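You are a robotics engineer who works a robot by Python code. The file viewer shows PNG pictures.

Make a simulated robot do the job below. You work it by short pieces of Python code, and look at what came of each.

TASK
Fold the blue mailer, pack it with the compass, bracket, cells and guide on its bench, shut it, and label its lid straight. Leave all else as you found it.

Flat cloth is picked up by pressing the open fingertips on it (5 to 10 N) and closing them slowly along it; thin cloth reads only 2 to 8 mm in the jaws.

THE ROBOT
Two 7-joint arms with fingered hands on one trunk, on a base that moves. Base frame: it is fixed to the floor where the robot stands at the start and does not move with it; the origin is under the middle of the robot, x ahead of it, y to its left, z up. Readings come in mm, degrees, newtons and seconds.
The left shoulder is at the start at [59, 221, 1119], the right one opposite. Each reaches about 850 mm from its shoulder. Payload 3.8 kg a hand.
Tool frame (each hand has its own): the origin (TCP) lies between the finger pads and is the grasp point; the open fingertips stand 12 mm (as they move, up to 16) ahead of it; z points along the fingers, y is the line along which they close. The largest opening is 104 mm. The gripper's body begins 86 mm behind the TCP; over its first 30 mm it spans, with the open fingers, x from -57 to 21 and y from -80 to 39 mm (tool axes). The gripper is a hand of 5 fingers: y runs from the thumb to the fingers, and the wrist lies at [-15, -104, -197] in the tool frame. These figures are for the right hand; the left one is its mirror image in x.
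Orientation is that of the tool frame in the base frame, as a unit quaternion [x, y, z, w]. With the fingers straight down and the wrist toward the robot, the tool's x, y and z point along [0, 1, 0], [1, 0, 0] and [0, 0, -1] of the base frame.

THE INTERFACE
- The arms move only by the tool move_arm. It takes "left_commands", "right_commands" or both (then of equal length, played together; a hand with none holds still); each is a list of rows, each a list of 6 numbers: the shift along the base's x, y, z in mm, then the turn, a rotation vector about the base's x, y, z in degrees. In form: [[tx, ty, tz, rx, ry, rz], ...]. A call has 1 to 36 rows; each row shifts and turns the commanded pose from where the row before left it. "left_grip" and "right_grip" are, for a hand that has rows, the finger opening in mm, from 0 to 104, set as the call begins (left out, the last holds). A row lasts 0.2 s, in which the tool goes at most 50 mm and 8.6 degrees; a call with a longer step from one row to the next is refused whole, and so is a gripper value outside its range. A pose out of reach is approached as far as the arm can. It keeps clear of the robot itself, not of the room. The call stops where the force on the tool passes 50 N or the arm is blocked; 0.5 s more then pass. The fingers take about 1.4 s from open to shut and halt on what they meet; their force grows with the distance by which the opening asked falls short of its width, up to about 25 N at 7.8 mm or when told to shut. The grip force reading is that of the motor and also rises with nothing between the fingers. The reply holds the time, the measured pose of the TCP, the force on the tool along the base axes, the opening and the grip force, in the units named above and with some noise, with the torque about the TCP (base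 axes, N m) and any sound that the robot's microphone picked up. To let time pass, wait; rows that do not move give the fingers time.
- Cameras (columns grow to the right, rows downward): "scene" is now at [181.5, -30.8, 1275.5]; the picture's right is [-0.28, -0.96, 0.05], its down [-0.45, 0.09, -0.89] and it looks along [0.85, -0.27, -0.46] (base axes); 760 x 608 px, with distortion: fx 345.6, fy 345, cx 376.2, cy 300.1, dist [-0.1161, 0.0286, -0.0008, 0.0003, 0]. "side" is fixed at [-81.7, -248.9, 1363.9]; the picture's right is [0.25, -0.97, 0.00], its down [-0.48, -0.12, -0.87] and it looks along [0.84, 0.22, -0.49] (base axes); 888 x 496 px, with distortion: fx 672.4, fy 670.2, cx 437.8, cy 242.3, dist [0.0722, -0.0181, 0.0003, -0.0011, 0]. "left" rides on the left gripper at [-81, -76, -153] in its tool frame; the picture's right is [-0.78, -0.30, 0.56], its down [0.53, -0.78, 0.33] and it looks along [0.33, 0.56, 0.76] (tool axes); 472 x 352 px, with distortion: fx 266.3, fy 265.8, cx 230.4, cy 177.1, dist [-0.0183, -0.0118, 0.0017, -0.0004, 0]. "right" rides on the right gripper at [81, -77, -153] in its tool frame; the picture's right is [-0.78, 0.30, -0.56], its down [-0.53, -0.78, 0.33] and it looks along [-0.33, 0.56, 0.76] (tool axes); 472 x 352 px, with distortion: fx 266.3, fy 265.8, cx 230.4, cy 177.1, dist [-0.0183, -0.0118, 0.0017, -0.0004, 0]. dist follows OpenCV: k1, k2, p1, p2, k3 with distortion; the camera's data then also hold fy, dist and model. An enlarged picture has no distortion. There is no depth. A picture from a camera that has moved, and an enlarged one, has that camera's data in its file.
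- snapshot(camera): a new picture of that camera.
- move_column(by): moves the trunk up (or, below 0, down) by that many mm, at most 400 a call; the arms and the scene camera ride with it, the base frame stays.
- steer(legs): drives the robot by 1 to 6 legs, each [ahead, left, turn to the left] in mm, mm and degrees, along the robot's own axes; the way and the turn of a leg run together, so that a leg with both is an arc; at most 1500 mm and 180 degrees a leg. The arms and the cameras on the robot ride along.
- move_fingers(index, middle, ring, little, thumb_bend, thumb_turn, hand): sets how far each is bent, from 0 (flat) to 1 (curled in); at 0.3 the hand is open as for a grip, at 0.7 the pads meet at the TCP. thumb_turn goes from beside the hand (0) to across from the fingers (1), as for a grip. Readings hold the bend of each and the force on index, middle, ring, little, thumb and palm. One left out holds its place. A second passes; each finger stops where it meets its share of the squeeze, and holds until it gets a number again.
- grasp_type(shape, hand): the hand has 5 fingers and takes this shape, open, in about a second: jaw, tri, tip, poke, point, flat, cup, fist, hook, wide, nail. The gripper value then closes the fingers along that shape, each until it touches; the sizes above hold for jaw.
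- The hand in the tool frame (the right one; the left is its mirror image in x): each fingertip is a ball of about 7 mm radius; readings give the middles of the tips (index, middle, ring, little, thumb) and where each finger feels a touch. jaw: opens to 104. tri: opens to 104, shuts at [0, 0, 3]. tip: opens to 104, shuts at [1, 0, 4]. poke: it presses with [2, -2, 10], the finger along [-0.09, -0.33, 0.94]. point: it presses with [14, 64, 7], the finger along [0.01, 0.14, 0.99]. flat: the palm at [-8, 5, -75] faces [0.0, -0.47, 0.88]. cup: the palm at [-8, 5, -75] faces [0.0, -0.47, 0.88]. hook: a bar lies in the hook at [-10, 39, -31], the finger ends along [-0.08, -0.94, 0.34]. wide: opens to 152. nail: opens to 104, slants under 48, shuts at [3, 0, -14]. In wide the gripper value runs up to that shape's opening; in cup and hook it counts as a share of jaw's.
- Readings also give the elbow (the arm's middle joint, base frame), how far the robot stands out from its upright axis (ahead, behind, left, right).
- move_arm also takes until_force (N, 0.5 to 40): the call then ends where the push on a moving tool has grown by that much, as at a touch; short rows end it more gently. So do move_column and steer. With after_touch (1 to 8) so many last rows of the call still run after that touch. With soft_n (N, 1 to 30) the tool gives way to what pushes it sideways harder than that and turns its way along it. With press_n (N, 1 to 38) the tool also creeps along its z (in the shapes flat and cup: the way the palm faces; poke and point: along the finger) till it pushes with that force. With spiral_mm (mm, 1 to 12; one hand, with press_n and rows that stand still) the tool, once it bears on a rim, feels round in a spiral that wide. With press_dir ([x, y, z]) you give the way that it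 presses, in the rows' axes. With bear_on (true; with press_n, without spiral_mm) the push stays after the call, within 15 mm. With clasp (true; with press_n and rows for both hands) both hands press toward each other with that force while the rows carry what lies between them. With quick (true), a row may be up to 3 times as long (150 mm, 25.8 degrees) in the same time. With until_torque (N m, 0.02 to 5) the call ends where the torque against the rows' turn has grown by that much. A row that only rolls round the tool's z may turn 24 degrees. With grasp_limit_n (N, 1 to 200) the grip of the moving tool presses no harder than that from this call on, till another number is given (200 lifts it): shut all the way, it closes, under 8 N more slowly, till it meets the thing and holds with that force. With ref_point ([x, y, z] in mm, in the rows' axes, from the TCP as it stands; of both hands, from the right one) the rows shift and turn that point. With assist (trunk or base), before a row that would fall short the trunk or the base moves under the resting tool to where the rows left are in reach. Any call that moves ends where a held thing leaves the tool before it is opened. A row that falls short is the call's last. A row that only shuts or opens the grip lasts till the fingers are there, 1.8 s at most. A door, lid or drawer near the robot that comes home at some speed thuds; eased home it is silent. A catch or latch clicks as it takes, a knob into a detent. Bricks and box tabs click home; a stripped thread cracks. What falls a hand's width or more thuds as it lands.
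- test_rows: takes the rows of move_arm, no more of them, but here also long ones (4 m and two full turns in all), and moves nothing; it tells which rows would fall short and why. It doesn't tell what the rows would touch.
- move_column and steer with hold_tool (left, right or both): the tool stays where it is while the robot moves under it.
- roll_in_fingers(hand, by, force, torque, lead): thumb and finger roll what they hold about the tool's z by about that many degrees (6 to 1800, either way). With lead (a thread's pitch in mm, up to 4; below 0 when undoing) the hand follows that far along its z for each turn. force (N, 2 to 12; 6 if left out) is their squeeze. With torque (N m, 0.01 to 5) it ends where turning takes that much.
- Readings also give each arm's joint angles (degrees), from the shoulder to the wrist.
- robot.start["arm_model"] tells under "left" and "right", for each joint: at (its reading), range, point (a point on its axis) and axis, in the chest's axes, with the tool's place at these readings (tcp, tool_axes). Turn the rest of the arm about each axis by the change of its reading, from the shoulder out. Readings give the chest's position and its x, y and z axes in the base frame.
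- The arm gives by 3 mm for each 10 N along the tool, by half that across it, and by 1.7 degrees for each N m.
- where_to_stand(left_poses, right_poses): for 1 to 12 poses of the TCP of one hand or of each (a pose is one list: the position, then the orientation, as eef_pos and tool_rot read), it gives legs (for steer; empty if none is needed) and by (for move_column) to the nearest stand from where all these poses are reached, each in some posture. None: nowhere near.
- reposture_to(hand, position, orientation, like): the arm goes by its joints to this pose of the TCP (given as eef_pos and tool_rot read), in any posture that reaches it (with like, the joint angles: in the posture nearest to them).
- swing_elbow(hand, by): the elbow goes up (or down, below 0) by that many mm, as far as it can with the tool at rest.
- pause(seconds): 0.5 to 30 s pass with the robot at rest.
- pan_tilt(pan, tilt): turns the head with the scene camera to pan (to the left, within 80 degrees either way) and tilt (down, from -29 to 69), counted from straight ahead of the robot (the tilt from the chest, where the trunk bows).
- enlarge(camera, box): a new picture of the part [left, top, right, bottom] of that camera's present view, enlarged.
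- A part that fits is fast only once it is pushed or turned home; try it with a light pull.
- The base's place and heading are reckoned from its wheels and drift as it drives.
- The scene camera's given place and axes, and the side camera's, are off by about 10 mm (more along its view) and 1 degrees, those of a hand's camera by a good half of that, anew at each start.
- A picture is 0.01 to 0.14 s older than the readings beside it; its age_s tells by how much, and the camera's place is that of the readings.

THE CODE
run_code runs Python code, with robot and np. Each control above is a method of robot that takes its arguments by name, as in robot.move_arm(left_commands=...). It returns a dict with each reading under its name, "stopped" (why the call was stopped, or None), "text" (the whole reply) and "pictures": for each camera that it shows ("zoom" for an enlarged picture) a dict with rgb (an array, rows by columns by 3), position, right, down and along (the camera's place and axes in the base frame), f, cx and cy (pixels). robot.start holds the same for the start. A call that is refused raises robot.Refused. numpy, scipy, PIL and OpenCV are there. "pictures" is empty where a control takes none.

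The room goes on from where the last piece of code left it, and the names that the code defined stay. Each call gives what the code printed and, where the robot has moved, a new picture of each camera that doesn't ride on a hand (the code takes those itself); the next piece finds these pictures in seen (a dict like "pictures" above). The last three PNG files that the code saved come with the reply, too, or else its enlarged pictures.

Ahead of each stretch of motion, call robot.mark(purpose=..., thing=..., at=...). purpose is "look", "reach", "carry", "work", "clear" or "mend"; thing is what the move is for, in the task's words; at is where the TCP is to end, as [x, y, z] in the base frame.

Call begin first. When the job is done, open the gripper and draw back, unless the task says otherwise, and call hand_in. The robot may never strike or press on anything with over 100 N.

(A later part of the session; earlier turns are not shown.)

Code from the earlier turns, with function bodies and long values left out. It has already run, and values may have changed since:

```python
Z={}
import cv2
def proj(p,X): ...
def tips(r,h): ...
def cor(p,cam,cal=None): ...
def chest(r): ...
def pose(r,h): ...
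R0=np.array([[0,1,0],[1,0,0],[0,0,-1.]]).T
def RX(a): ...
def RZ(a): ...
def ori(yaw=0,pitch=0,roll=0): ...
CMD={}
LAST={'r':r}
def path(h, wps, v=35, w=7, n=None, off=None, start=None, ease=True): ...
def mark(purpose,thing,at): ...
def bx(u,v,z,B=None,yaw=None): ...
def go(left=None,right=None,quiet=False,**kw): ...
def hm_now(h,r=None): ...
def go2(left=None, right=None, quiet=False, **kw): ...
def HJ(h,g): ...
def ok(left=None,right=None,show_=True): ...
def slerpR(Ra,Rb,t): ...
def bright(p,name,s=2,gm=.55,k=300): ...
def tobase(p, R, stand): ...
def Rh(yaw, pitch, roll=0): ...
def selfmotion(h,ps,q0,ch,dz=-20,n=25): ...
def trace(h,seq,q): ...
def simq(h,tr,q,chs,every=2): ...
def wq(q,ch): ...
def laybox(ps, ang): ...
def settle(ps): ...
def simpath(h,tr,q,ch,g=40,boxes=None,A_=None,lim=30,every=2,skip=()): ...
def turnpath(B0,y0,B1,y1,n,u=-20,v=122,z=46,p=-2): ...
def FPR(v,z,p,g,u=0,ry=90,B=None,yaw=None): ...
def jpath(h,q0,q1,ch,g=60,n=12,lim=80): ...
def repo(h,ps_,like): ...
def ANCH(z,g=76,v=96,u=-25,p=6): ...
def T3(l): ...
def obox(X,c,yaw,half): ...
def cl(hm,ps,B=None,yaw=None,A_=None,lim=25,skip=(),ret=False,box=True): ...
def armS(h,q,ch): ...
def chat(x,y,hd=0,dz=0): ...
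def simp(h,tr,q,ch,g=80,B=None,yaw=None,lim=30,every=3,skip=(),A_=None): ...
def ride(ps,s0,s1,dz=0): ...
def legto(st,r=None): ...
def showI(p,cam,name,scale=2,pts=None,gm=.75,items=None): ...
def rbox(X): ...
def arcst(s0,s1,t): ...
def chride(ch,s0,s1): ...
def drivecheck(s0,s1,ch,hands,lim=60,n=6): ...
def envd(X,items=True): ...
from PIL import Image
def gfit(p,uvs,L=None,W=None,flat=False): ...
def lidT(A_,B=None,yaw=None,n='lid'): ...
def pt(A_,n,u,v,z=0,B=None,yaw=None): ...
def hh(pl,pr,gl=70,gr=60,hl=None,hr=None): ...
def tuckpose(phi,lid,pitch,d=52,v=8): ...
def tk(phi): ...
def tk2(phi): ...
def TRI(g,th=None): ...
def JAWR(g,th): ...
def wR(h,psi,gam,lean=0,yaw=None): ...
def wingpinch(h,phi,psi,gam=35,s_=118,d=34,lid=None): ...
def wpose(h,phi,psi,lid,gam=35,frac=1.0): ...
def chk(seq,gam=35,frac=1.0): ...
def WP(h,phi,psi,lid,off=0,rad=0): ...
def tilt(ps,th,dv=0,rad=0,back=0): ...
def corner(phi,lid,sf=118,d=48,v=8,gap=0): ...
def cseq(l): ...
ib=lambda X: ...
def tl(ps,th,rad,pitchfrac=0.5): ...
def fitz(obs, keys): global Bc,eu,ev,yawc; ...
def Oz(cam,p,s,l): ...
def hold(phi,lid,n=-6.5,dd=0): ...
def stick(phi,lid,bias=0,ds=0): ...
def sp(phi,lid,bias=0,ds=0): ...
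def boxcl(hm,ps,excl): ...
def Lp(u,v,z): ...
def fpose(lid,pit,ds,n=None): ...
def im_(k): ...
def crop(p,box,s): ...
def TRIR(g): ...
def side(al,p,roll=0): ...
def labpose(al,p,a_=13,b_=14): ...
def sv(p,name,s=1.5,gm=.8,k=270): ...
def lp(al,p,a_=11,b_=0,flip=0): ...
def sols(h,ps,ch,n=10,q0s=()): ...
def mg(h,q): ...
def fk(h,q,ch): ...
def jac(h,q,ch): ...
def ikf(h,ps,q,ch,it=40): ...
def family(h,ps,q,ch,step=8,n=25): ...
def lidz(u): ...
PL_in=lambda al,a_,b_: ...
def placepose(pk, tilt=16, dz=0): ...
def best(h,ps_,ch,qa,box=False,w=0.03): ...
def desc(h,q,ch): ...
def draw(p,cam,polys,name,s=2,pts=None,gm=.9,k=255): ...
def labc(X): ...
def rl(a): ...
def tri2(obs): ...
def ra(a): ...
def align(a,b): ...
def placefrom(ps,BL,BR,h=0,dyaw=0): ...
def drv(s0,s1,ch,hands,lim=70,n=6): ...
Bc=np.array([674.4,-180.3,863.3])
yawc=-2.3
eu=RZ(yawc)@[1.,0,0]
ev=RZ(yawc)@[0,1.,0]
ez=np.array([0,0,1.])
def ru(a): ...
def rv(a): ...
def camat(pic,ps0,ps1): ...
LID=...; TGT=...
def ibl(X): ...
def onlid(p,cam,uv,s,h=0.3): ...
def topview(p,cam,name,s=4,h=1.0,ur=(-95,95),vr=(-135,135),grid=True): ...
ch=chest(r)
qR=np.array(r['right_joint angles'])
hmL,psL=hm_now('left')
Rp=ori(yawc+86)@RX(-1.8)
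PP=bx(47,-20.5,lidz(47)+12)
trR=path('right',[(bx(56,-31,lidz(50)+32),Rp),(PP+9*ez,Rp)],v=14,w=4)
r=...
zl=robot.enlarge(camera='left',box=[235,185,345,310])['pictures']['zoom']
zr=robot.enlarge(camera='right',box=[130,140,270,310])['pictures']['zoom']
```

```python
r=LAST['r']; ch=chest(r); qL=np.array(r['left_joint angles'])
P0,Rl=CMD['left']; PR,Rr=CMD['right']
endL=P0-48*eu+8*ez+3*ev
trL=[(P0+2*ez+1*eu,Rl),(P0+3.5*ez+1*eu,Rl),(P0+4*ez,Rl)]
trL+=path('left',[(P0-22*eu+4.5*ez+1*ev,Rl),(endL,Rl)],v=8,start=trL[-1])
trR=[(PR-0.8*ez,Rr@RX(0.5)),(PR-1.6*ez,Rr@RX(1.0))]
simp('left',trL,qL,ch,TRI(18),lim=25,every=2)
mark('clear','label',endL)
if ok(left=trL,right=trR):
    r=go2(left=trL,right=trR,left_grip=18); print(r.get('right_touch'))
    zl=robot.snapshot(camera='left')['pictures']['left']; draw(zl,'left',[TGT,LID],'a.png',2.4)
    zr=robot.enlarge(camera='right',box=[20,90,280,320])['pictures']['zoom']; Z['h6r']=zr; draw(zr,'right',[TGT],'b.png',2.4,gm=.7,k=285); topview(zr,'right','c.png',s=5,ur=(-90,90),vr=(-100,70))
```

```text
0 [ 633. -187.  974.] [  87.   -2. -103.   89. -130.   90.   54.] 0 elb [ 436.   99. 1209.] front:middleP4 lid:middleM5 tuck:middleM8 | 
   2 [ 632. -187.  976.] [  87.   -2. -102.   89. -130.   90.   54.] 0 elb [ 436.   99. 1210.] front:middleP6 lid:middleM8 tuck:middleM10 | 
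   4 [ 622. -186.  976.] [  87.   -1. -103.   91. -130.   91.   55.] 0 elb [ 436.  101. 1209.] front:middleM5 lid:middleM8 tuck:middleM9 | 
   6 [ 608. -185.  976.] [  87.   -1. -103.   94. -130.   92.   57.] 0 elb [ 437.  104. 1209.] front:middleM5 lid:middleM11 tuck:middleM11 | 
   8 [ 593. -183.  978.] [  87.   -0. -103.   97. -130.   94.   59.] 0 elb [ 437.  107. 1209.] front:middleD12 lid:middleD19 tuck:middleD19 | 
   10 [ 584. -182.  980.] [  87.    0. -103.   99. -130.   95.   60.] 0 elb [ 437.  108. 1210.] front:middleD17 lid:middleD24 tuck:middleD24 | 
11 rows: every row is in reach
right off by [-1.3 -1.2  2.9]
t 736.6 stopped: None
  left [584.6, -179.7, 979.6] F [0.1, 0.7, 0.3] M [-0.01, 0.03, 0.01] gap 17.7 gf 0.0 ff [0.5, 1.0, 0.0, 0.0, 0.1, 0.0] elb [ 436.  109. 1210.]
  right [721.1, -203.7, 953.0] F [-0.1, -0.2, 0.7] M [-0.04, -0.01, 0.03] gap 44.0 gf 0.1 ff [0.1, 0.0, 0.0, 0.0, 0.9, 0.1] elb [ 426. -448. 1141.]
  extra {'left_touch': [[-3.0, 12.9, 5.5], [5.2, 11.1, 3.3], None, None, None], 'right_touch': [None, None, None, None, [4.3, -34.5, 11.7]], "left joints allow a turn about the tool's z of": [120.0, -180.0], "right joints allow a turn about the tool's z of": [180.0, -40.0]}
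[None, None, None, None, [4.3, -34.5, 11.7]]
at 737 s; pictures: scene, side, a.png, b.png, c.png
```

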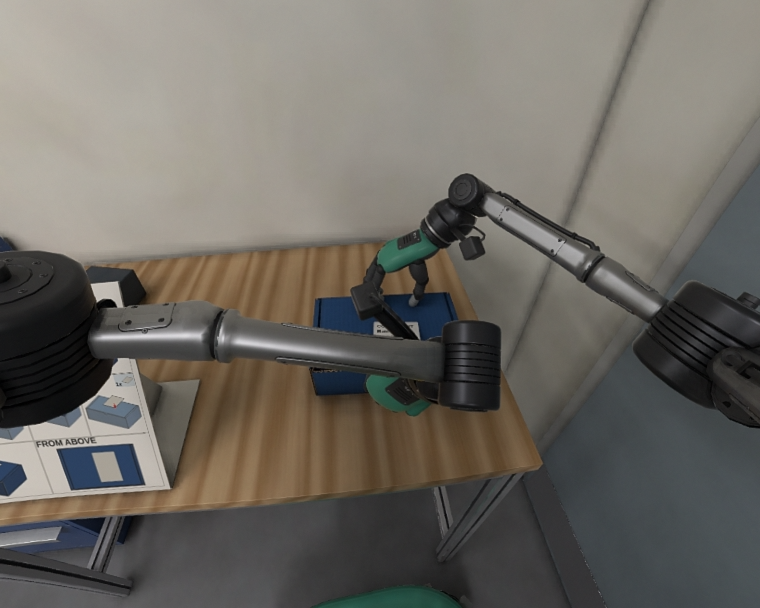

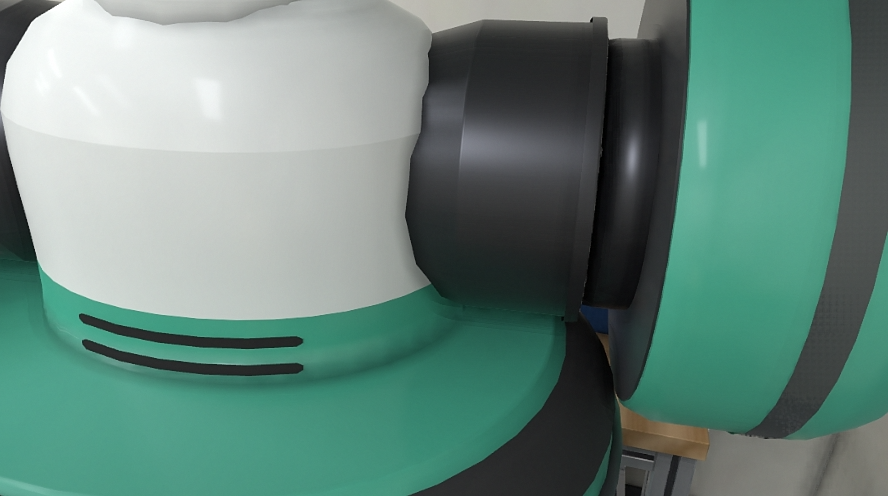

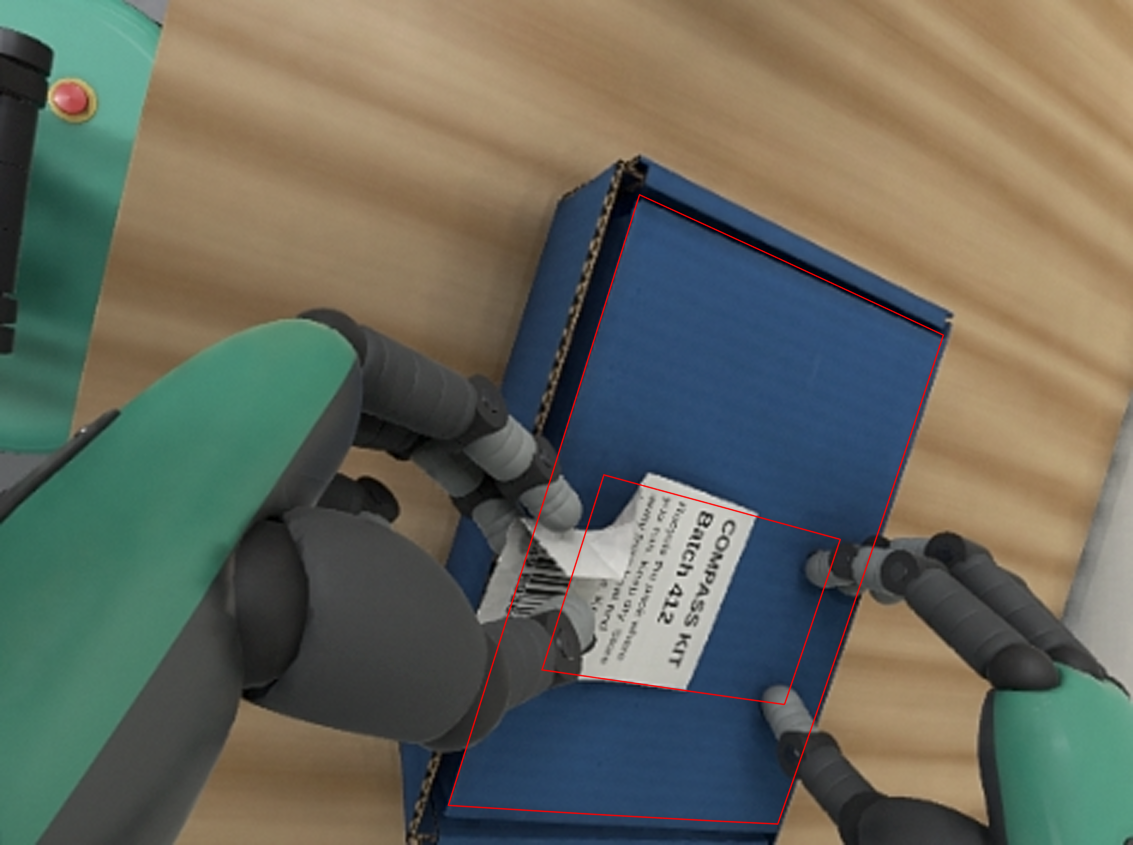

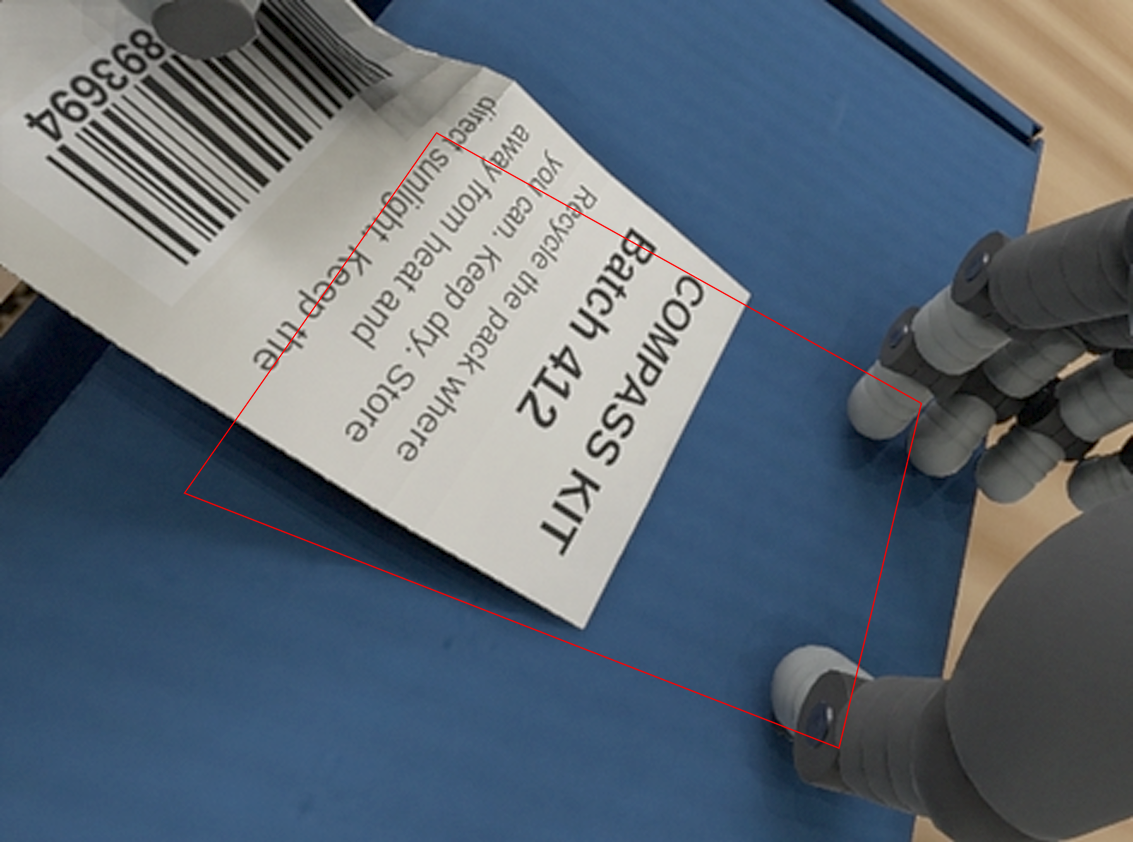

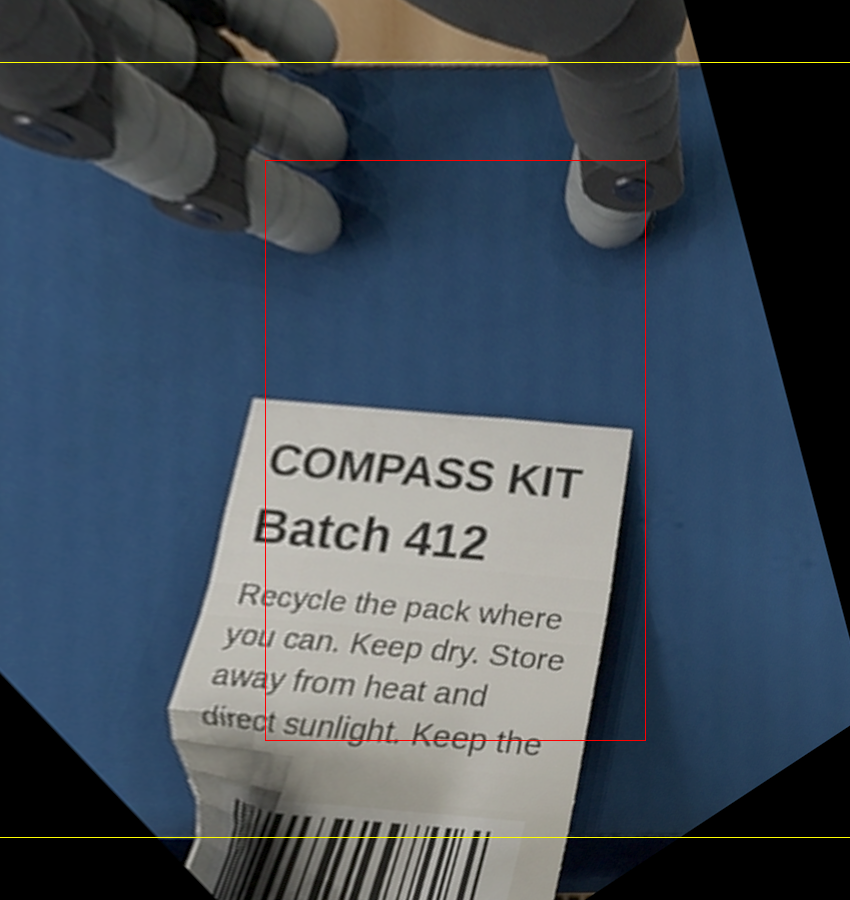

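```python
zl=robot.enlarge(camera='left',box=[180,180,290,290])['pictures']['zoom']; Z['h6l']=zl; bright(zl,'a.png',2.4,.8,270)
zr=robot.enlarge(camera='right',box=[0,20,140,170])['pictures']['zoom']; Z['h6r2']=zr; bright(zr,'b.png',2.4,.6,310)
zs=robot.enlarge(camera='scene',box=[335,290,465,420])['pictures']['zoom']; bright(zs,'c.png',1.4,.7,290)
r=LAST['r']; print(r['left_fingertips'],r['left_bend'],r['right_fingertips'],[ibl(x) for x in tips(r,'right')])
```

```text
[[-7.8, 14.8, 4.0], [8.6, 15.6, 4.1], [24.7, -7.2, -54.5], [36.3, -7.7, -62.4], [-0.6, -17.4, 3.3]] [0.64, 0.64, 0.95, 0.96, 0.63, 1.0] [[6.2, 29.2, 3.6], [-11.0, 28.7, 4.4], [-27.3, 30.1, -0.2], [-41.7, 32.0, -11.9], [0.0, -30.6, 3.0]] [array([43.3,  8.1, 10.7]), array([60.4,  6.5,  9.2]), array([76.8,  6.8, 13.3]), array([91.3,  7.6, 24.4]), array([ 45.6, -52. ,  10.2])]
at 737 s; pictures: a.png, b.png, c.png
```

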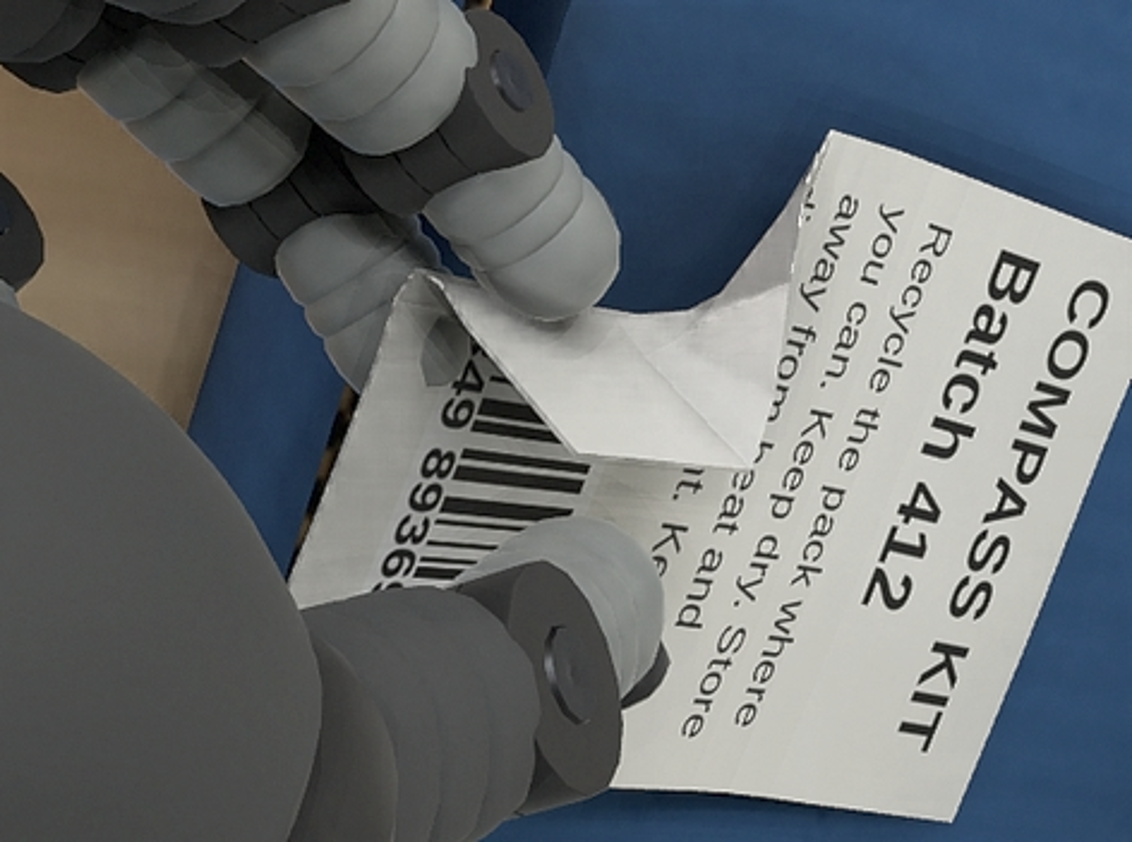

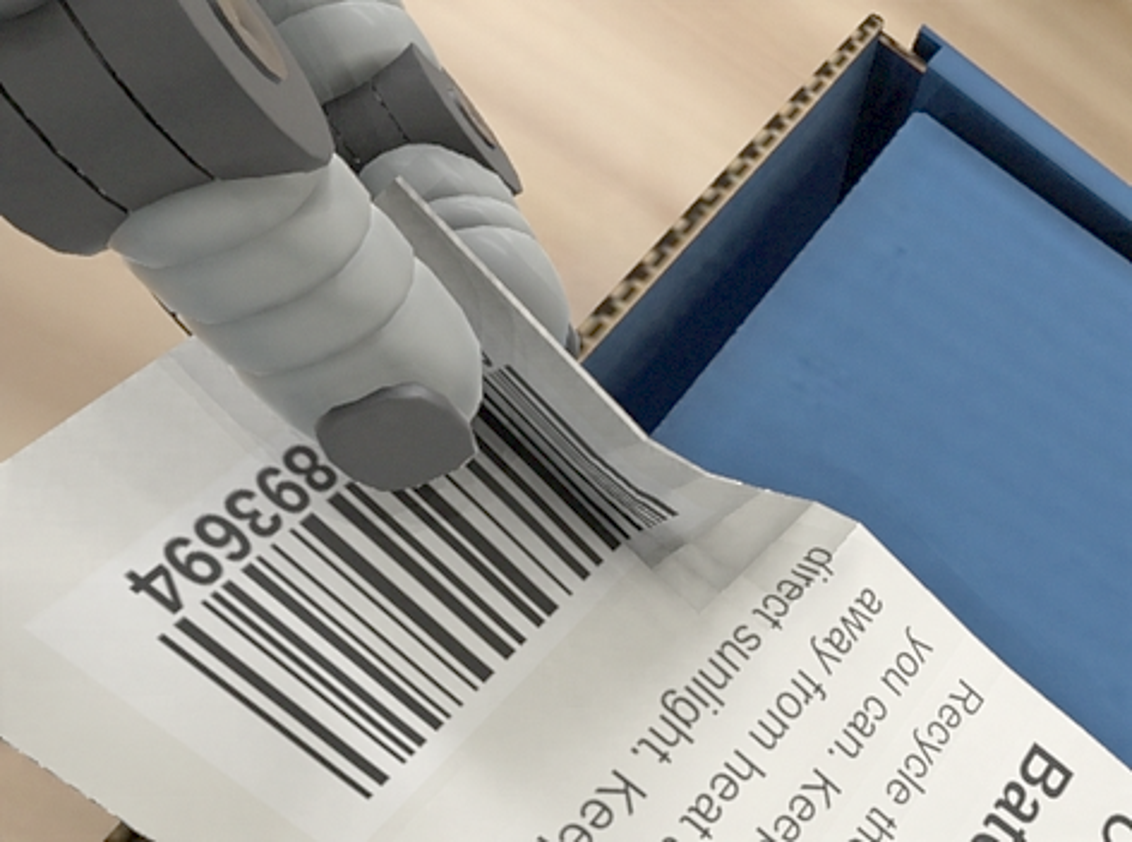

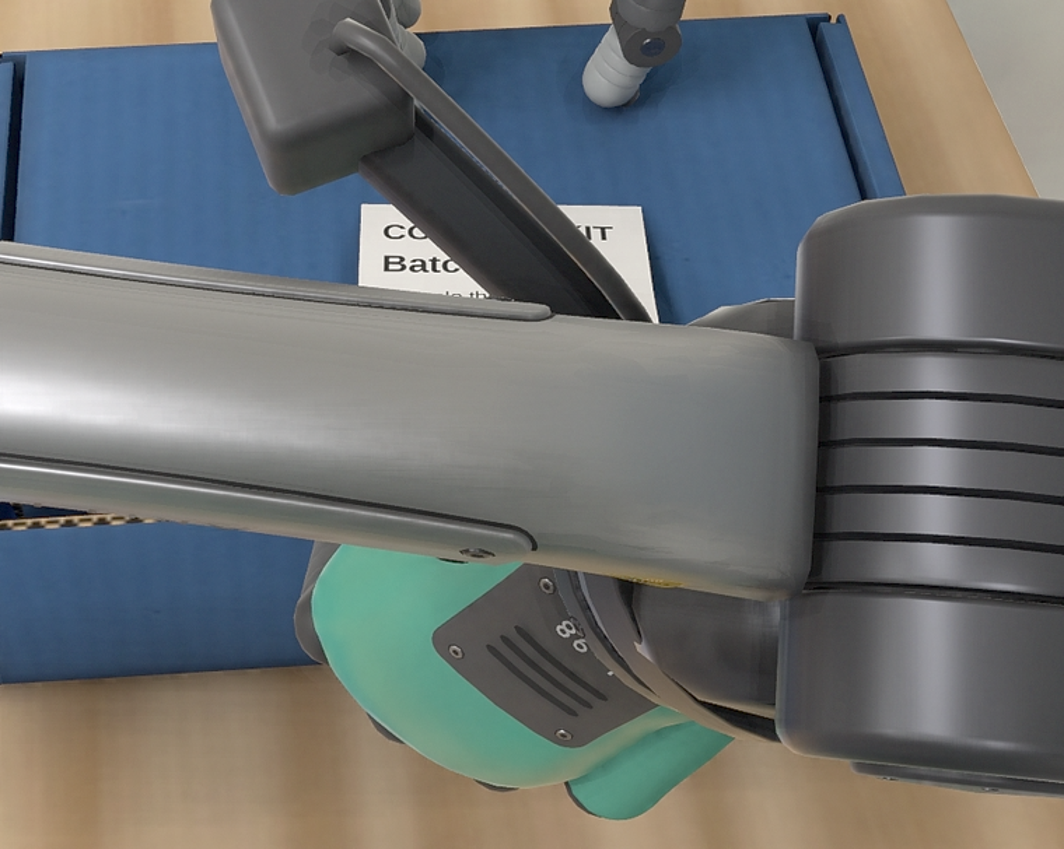

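```python
r=LAST['r']; ch=chest(r); qL=np.array(r['left_joint angles']); qR=np.array(r['right_joint angles'])
P0,Rl=CMD['left']; PR,Rr=CMD['right']; print(ibl(P0))
Rl5=RZ(3.5)@Rl; endL=P0+55*eu-8*ev+21*ez
trL=path('left',[(P0+3*eu+12*ez,Rl),(P0+25*eu-4*ev+23*ez,slerpR(Rl,Rl5,.6)),(endL,Rl5)],v=9,w=2)
Rp=ori(yawc+90)@RX(1.0)
trR=path('right',[(PR+34*ez+10*eu-6*ev,Rp)],v=10)
simp('left',trL,qL,ch,TRI(18),lim=25,every=3)
mark('mend','label',endL)
if ok(left=trL,right=trR):
    r=go2(left=trL,right=trR); print(ibl(pose(r,'left')[0]))
    for c,n in(('left','a'),('right','b')):
        p=robot.snapshot(camera=c)['pictures'][c]; Z['h7'+c]=p; draw(p,c,[TGT,LID],n+'.png',2.4)
```

```text
[-90.3  -5.4  44.9]
   0 [ 584. -182.  983.] [  87.    0. -102.   99. -130.   95.   60.] 0 elb [ 437.  108. 1211.] front:middleD21 | 
   3 [ 598. -184. 1000.] [  88.   -0. -100.   97. -128.   96.   58.] 0 elb [ 438.  105. 1219.]  | 
   6 [ 621. -189. 1003.] [  88.   -3. -100.   91. -127.   95.   56.] 0 elb [ 437.   94. 1219.]  | 
   9 [ 639. -192. 1001.] [  88.   -4. -100.   86. -127.   93.   54.] 0 elb [ 437.   87. 1218.]  | 
10 rows: every row is in reach
t 739.1 stopped: None
  left [638.8, -192.1, 1000.3] F [-0.4, 0.9, 1.0] M [0.0, 0.01, -0.03] gap 17.7 gf 0.0 ff [0.2, 0.9, 0.0, 0.0, 0.1, 0.0] elb [ 433.   90. 1194.]
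  right [731.0, -210.2, 984.7] F [0.4, 0.7, 0.3] M [0.01, 0.0, 0.01] gap 44.0 gf 0.1 ff [0.1, 0.0, 0.0, 0.0, 0.0, 0.0] elb [ 438. -440. 1159.]
  extra {'left_touch': [[-3.5, 13.7, 5.6], [5.1, 10.8, 3.8], None, None, None], "left joints allow a turn about the tool's z of": [130.0, -170.0], "right joints allow a turn about the tool's z of": [170.0, -30.0]}
[-35.1 -13.2  63.6]
at 740 s; pictures: scene, side, a.png, b.png
```

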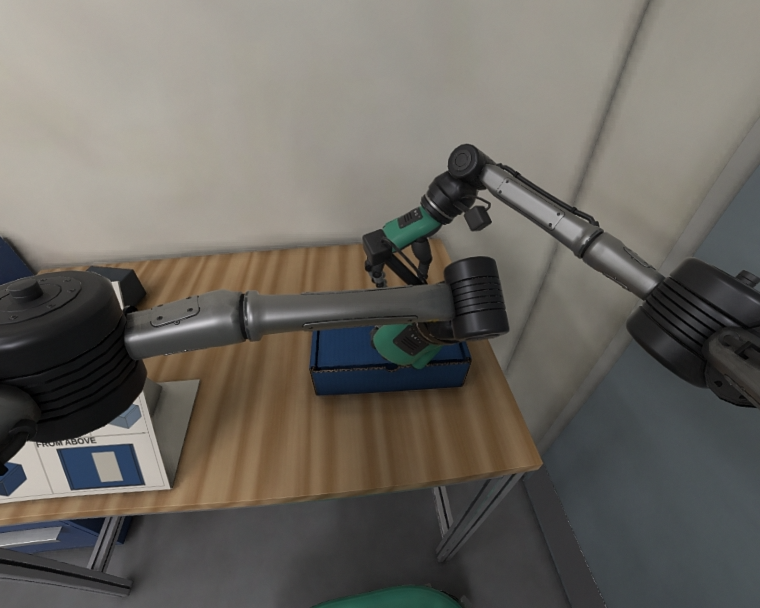

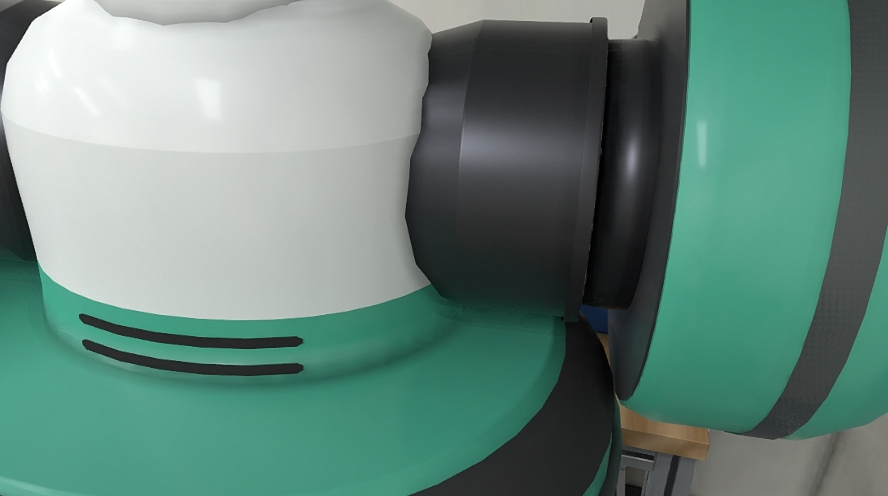

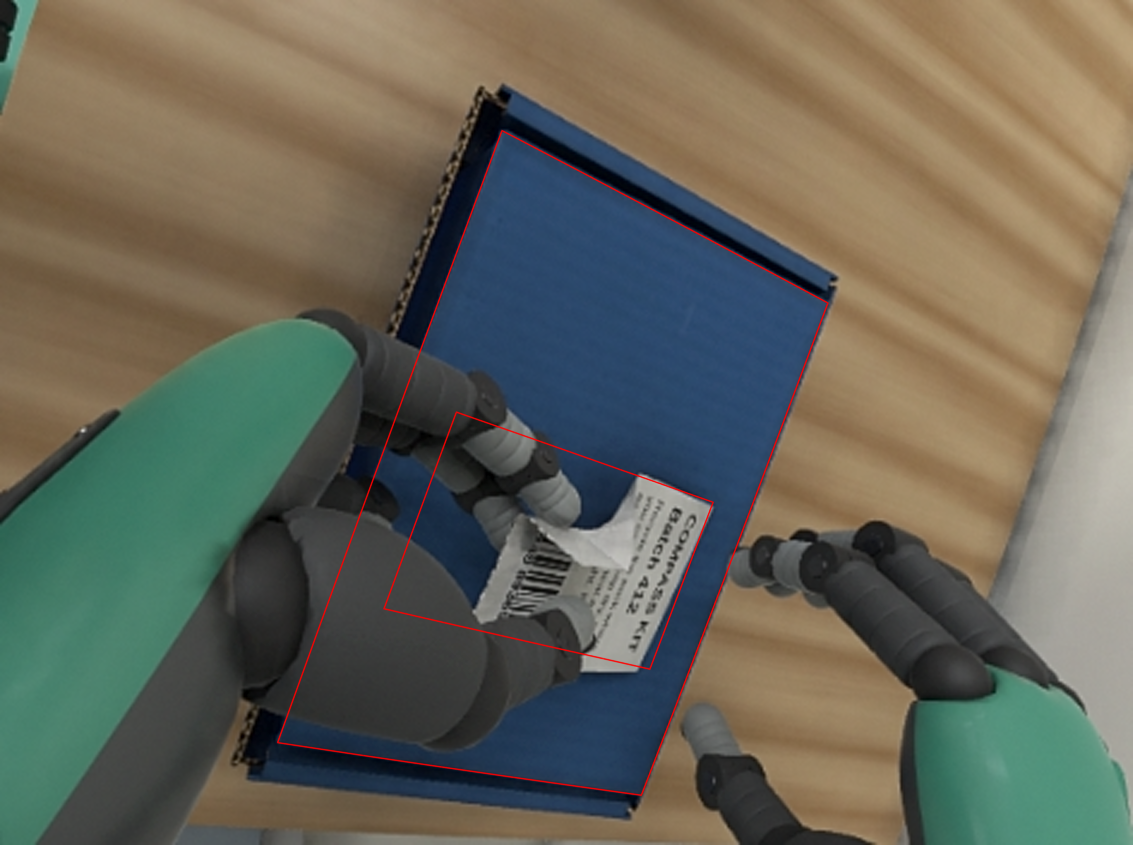

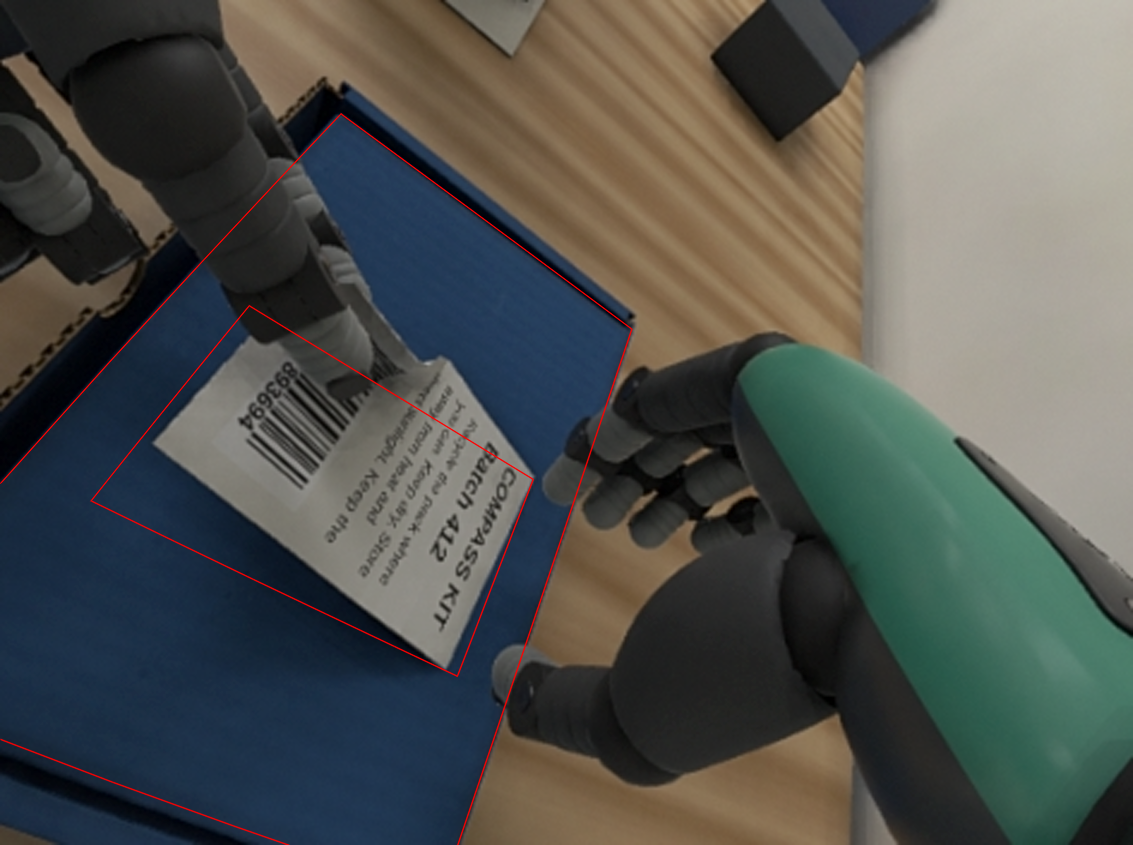

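```python
for nm,a,b in (('BL',(714,504),(536,479)),('BR',(637,672),(446,668)),('kink',(640,473),(444,358))):
    X,e=tri2([(Z['h7left'],'left',a,2.4),(Z['h7right'],'right',b,2.4)]); print(nm,ibl(X),e,ibl(onlid(Z['h7left'],'left',a,2.4,1.5)),ibl(onlid(Z['h7right'],'right',b,2.4,1.5)))
r=LAST['r']; hmL,psL=hm_now('left'); print(cl(hmL,psL,lim=60),[ibl(x) for x in tips(r,'left')])
for dz in(20,24,28): print(dz,cl(hmL,(psL[0]-dz*ez-(dz/2.6)*eu,RZ(4)@psL[1]),lim=60))
```

```text
BL [58.2 16.5  1.7] [np.float64(0.4), np.float64(0.4)] [57.9 16.4  1.5] [58.6 16.9  1.5]
BR [ 50.9 -59.6   4.1] [np.float64(1.1), np.float64(1.1)] [ 51.7 -61.    1.5] [ 53.  -58.6   1.5]
kink [ 1.1 19.6 32.8] [np.float64(0.4), np.float64(0.4)] [19.8 18.3  1.5] [ 6.1 40.7  1.5]
front:middleP31 lid:middleM32 tuck:middleM35 [array([-33.1,   3.8,  53.4]), array([-39.9, -11.1,  46. ]), array([-90.2, -29.3,  83.8]), array([-101.5,  -37.5,   82.4]), array([-26.9, -23.8,  75. ])]
20 front:middleP12 lid:middleM12 tuck:middleM14
24 front:middleM8 lid:middleM8 tuck:middleM10
28 front:middleM4 lid:middleM4 tuck:middleM6
at 740 s; pictures: none, as the robot has not moved
```

```python
P0,Rl=CMD['left']; Rl6=RZ(4.8)@Rl
tr=path('left',[(P0-6.5*ev-5*ez-0.5*eu,Rl6),(P0-7.3*ev-22*ez-4*eu,Rl6)],v=4,w=1.8)
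mark('mend','label',tr[-1][0])
if ok(left=tr):
    r=go(left=tr+[tr[-1]],quiet=True); print(ibl(pose(r,'left')[0]),ibl(tr[-1][0]),r['left_ft_force'],r['left_finger forces'],cl(*hm_now('left'),lim=30))
    zl=robot.enlarge(camera='left',box=[180,100,400,352])['pictures']['zoom']; Z['h8l']=zl; topview(zl,'left','a.png',s=5,ur=(-90,90),vr=(-120,100))
    zr=robot.enlarge(camera='right',box=[20,100,290,340])['pictures']['zoom']; Z['h8r']=zr; topview(zr,'right','b.png',s=5,ur=(-90,90),vr=(-120,100))
```

```text
9 rows: every row is in reach
[-40.9 -19.2  41.4] [-39.3 -20.7  42.3] [-0.7, 0.5, -0.4] [0.4, 1.0, 0.1, 0.1, 0.1, 0.0] front:middleM11 lid:middleM11 tuck:middleM13
at 742 s; pictures: scene, side, a.png, b.png
```

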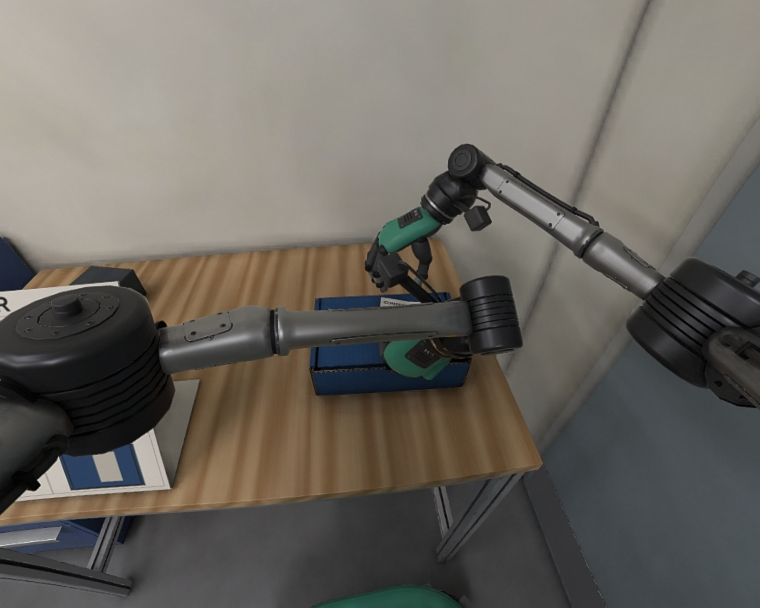

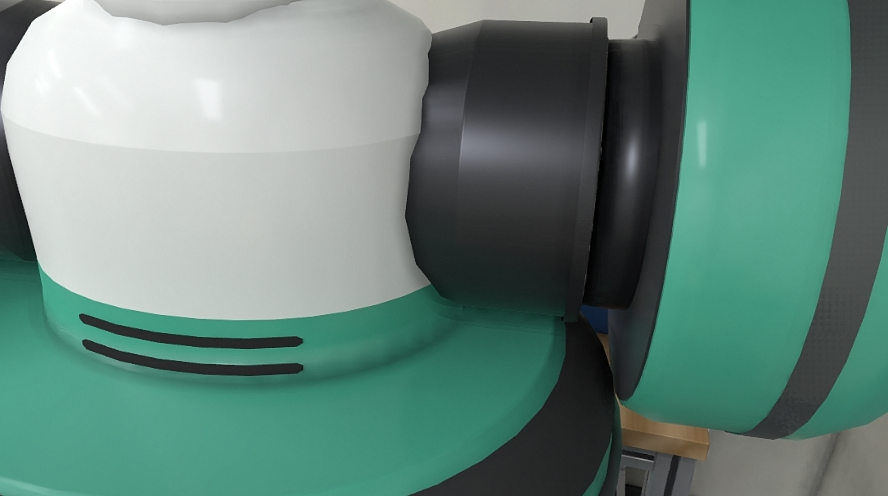

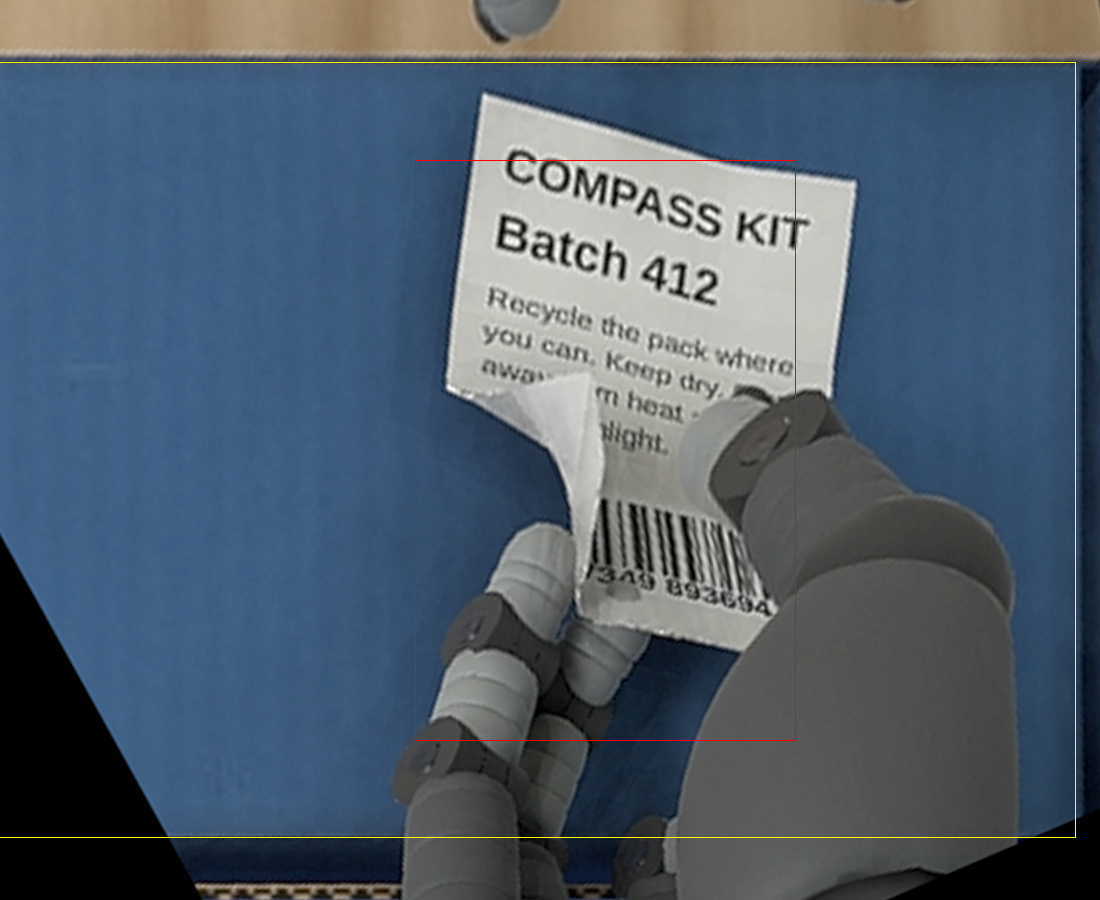

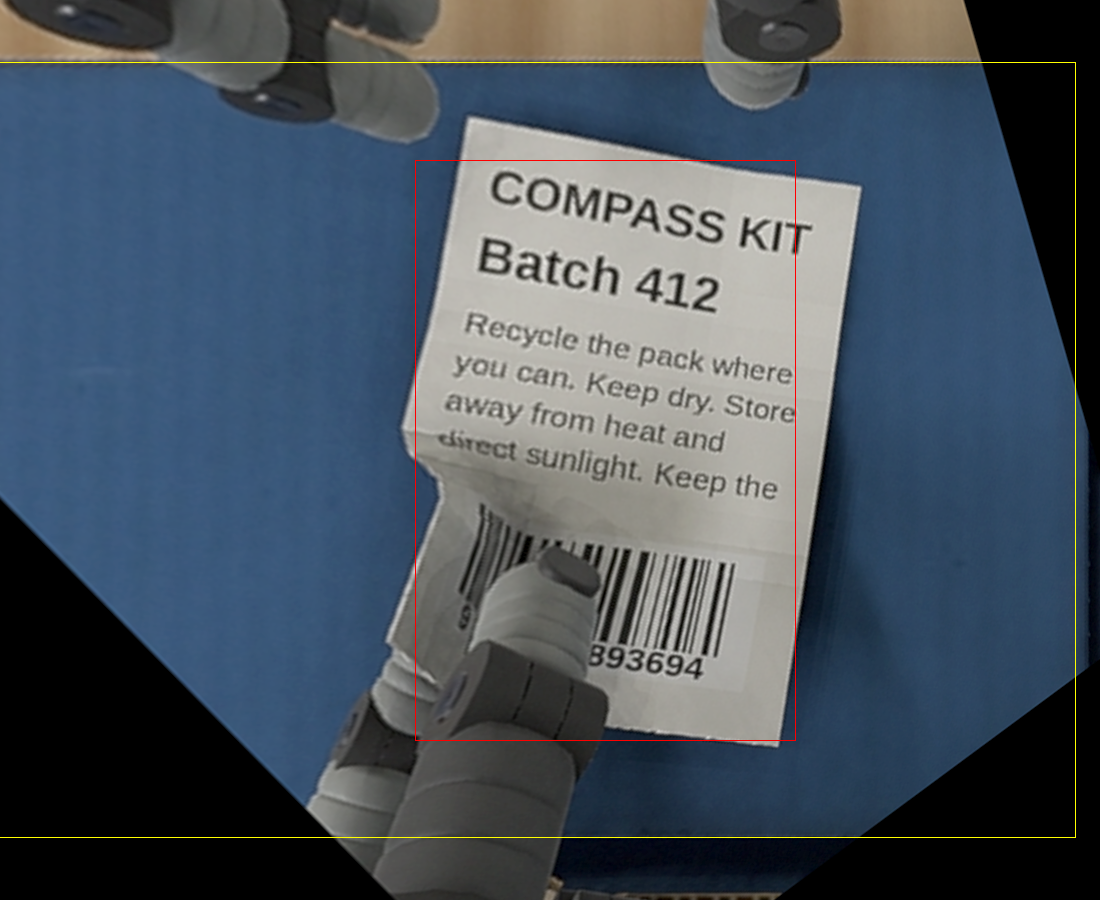

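```python
def tvtri(obs,s=5,ur=90,vr=100):
    A_=np.zeros((3,3)); b=np.zeros(3); L=[]
    for p,cam,(x,y) in obs:
        u=ur-y/s; v=vr-x/s; X=bx(u,v,lidz(u)+1); o=np.array(cor(p,cam)['position']); d=(X-o)/np.linalg.norm(X-o); M=np.eye(3)-np.outer(d,d); A_+=M; b+=M@o; L.append((M,o))
    X=np.linalg.solve(A_,b); return ibl(X),[round(np.linalg.norm(M@(X-o)),1) for M,o in L]
for nm,a,b in (('BL',(484,94),(468,116)),('BR',(857,182),(862,187)),('kink',(447,388),(401,428))): print(nm,*tvtri([(Z['h8l'],'left',a),(Z['h8r'],'right',b)]))
r=LAST['r']; print([ibl(x) for x in tips(r,'left')[[0,1,4]]],r.get('left_touch'),r['left_fingertips'])
zl=robot.enlarge(camera='left',box=[180,180,290,290])['pictures']['zoom']; bright(zl,'a.png',2.4,.8,270)
zr=robot.enlarge(camera='right',box=[50,120,250,310])['pictures']['zoom']; bright(zr,'b.png',2.4,.6,310)
```

```text
BL [64.   3.3  8. ] [np.float64(0.6), np.float64(0.6)]
BR [ 53.4 -71.9   0.5] [np.float64(0.7), np.float64(0.7)]
kink [ 2.  10.7 16.9] [np.float64(0.2), np.float64(0.2)]
[array([-39.4,  -2.9,  32.5]), array([-44.5, -16.4,  24.1]), array([-31.8, -29.1,  52.7])] [[-4.0, 11.7, 5.1], [6.8, 10.3, 4.2], None, None, None] [[-9.2, 15.6, 4.3], [7.6, 15.7, 4.7], [24.7, -7.2, -54.5], [36.3, -7.7, -62.4], [-0.6, -17.4, 3.3]]
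at 742 s; pictures: a.png, b.png
```

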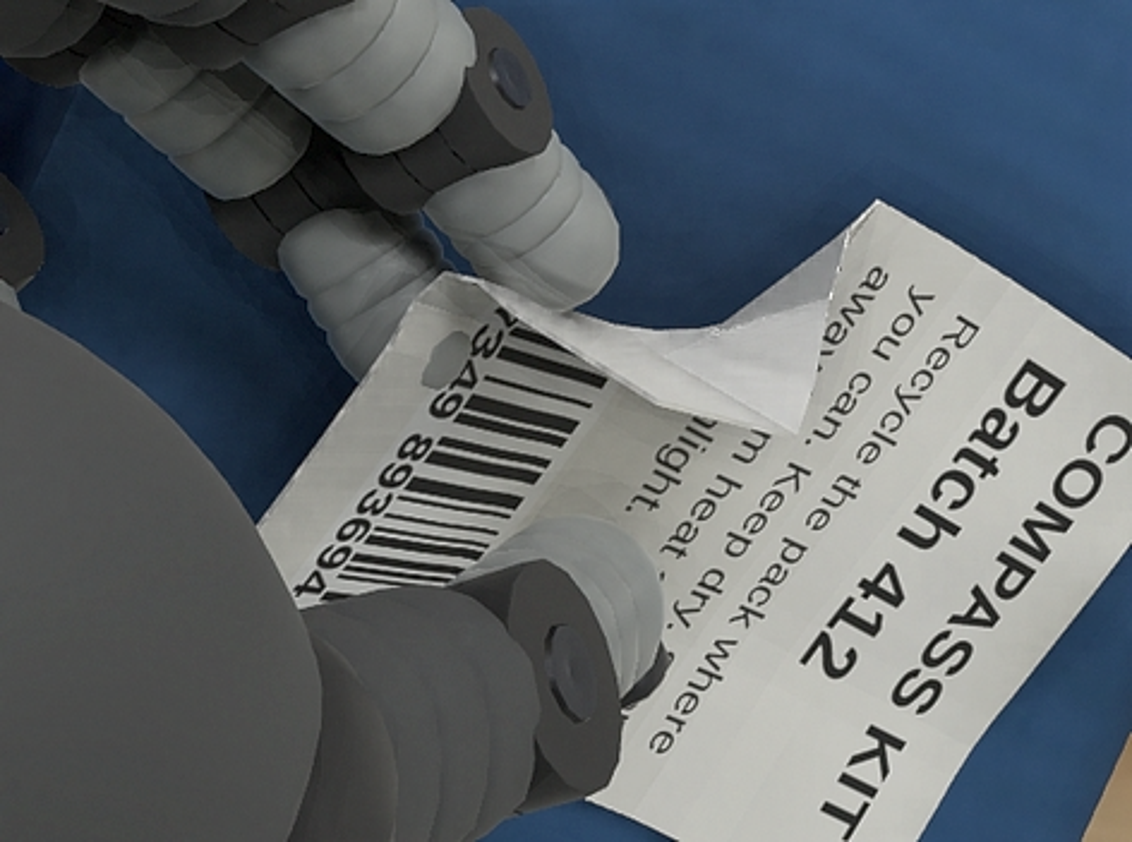

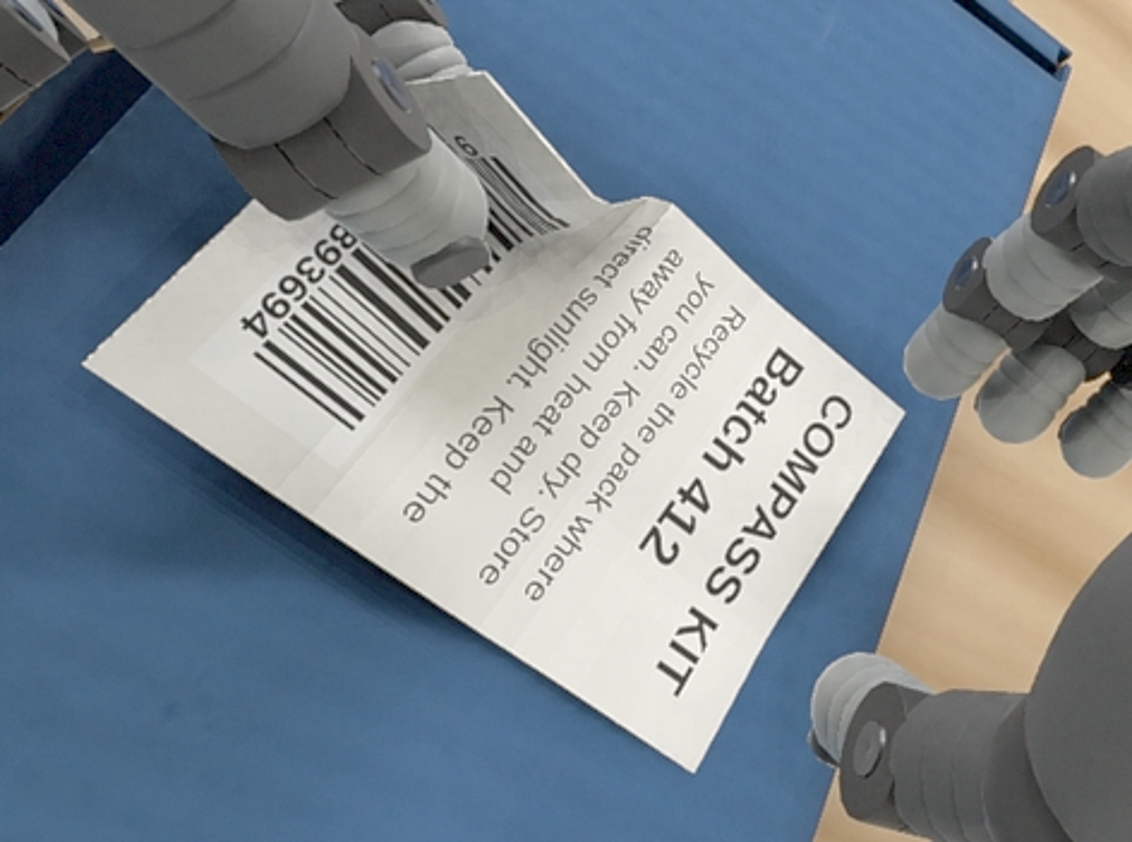

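```python
P0,Rl=CMD['left']
mark('mend','label',P0+20*ez)
r=robot.move_arm(left_commands=[[0]*6],left_grip=0,grasp_limit_n=9); LAST['r']=r; print(r['left_finger forces'],r['left_fingertips'],r['stopped'])
tr=path('left',[(P0+10*ez+3*eu+5*ev,Rl),(P0+22*ez+6*eu+10*ev,Rl)],v=6)
if ok(left=tr):
    r=go(left=tr+[tr[-1]],quiet=True); print(ibl(pose(r,'left')[0]),ibl(tr[-1][0]),r['left_ft_force'],r['left_finger forces'],r['stopped'])
    zl=robot.enlarge(camera='left',box=[180,100,400,352])['pictures']['zoom']; Z['h9l']=zl; topview(zl,'left','a.png',s=5,ur=(-90,90),vr=(-120,100))
    zr=robot.enlarge(camera='right',box=[20,100,290,340])['pictures']['zoom']; Z['h9r']=zr; topview(zr,'right','b.png',s=5,ur=(-90,90),vr=(-120,100))
```

```text
[1.1, 0.7, 0.1, 0.1, 1.6, 0.0] [[-9.4, 12.8, 3.1], [9.0, 10.4, 2.8], [24.6, -5.9, -63.5], [35.8, -7.3, -68.8], [-1.0, 0.9, 1.3]] None
6 rows: every row is in reach
[-35.3  -9.9  63.9] [-33.3 -10.7  64.1] [-0.3, -0.3, -0.3] [2.5, 2.4, 0.0, 0.1, 4.3, 0.0] None
at 746 s; pictures: scene, side, a.png, b.png
```

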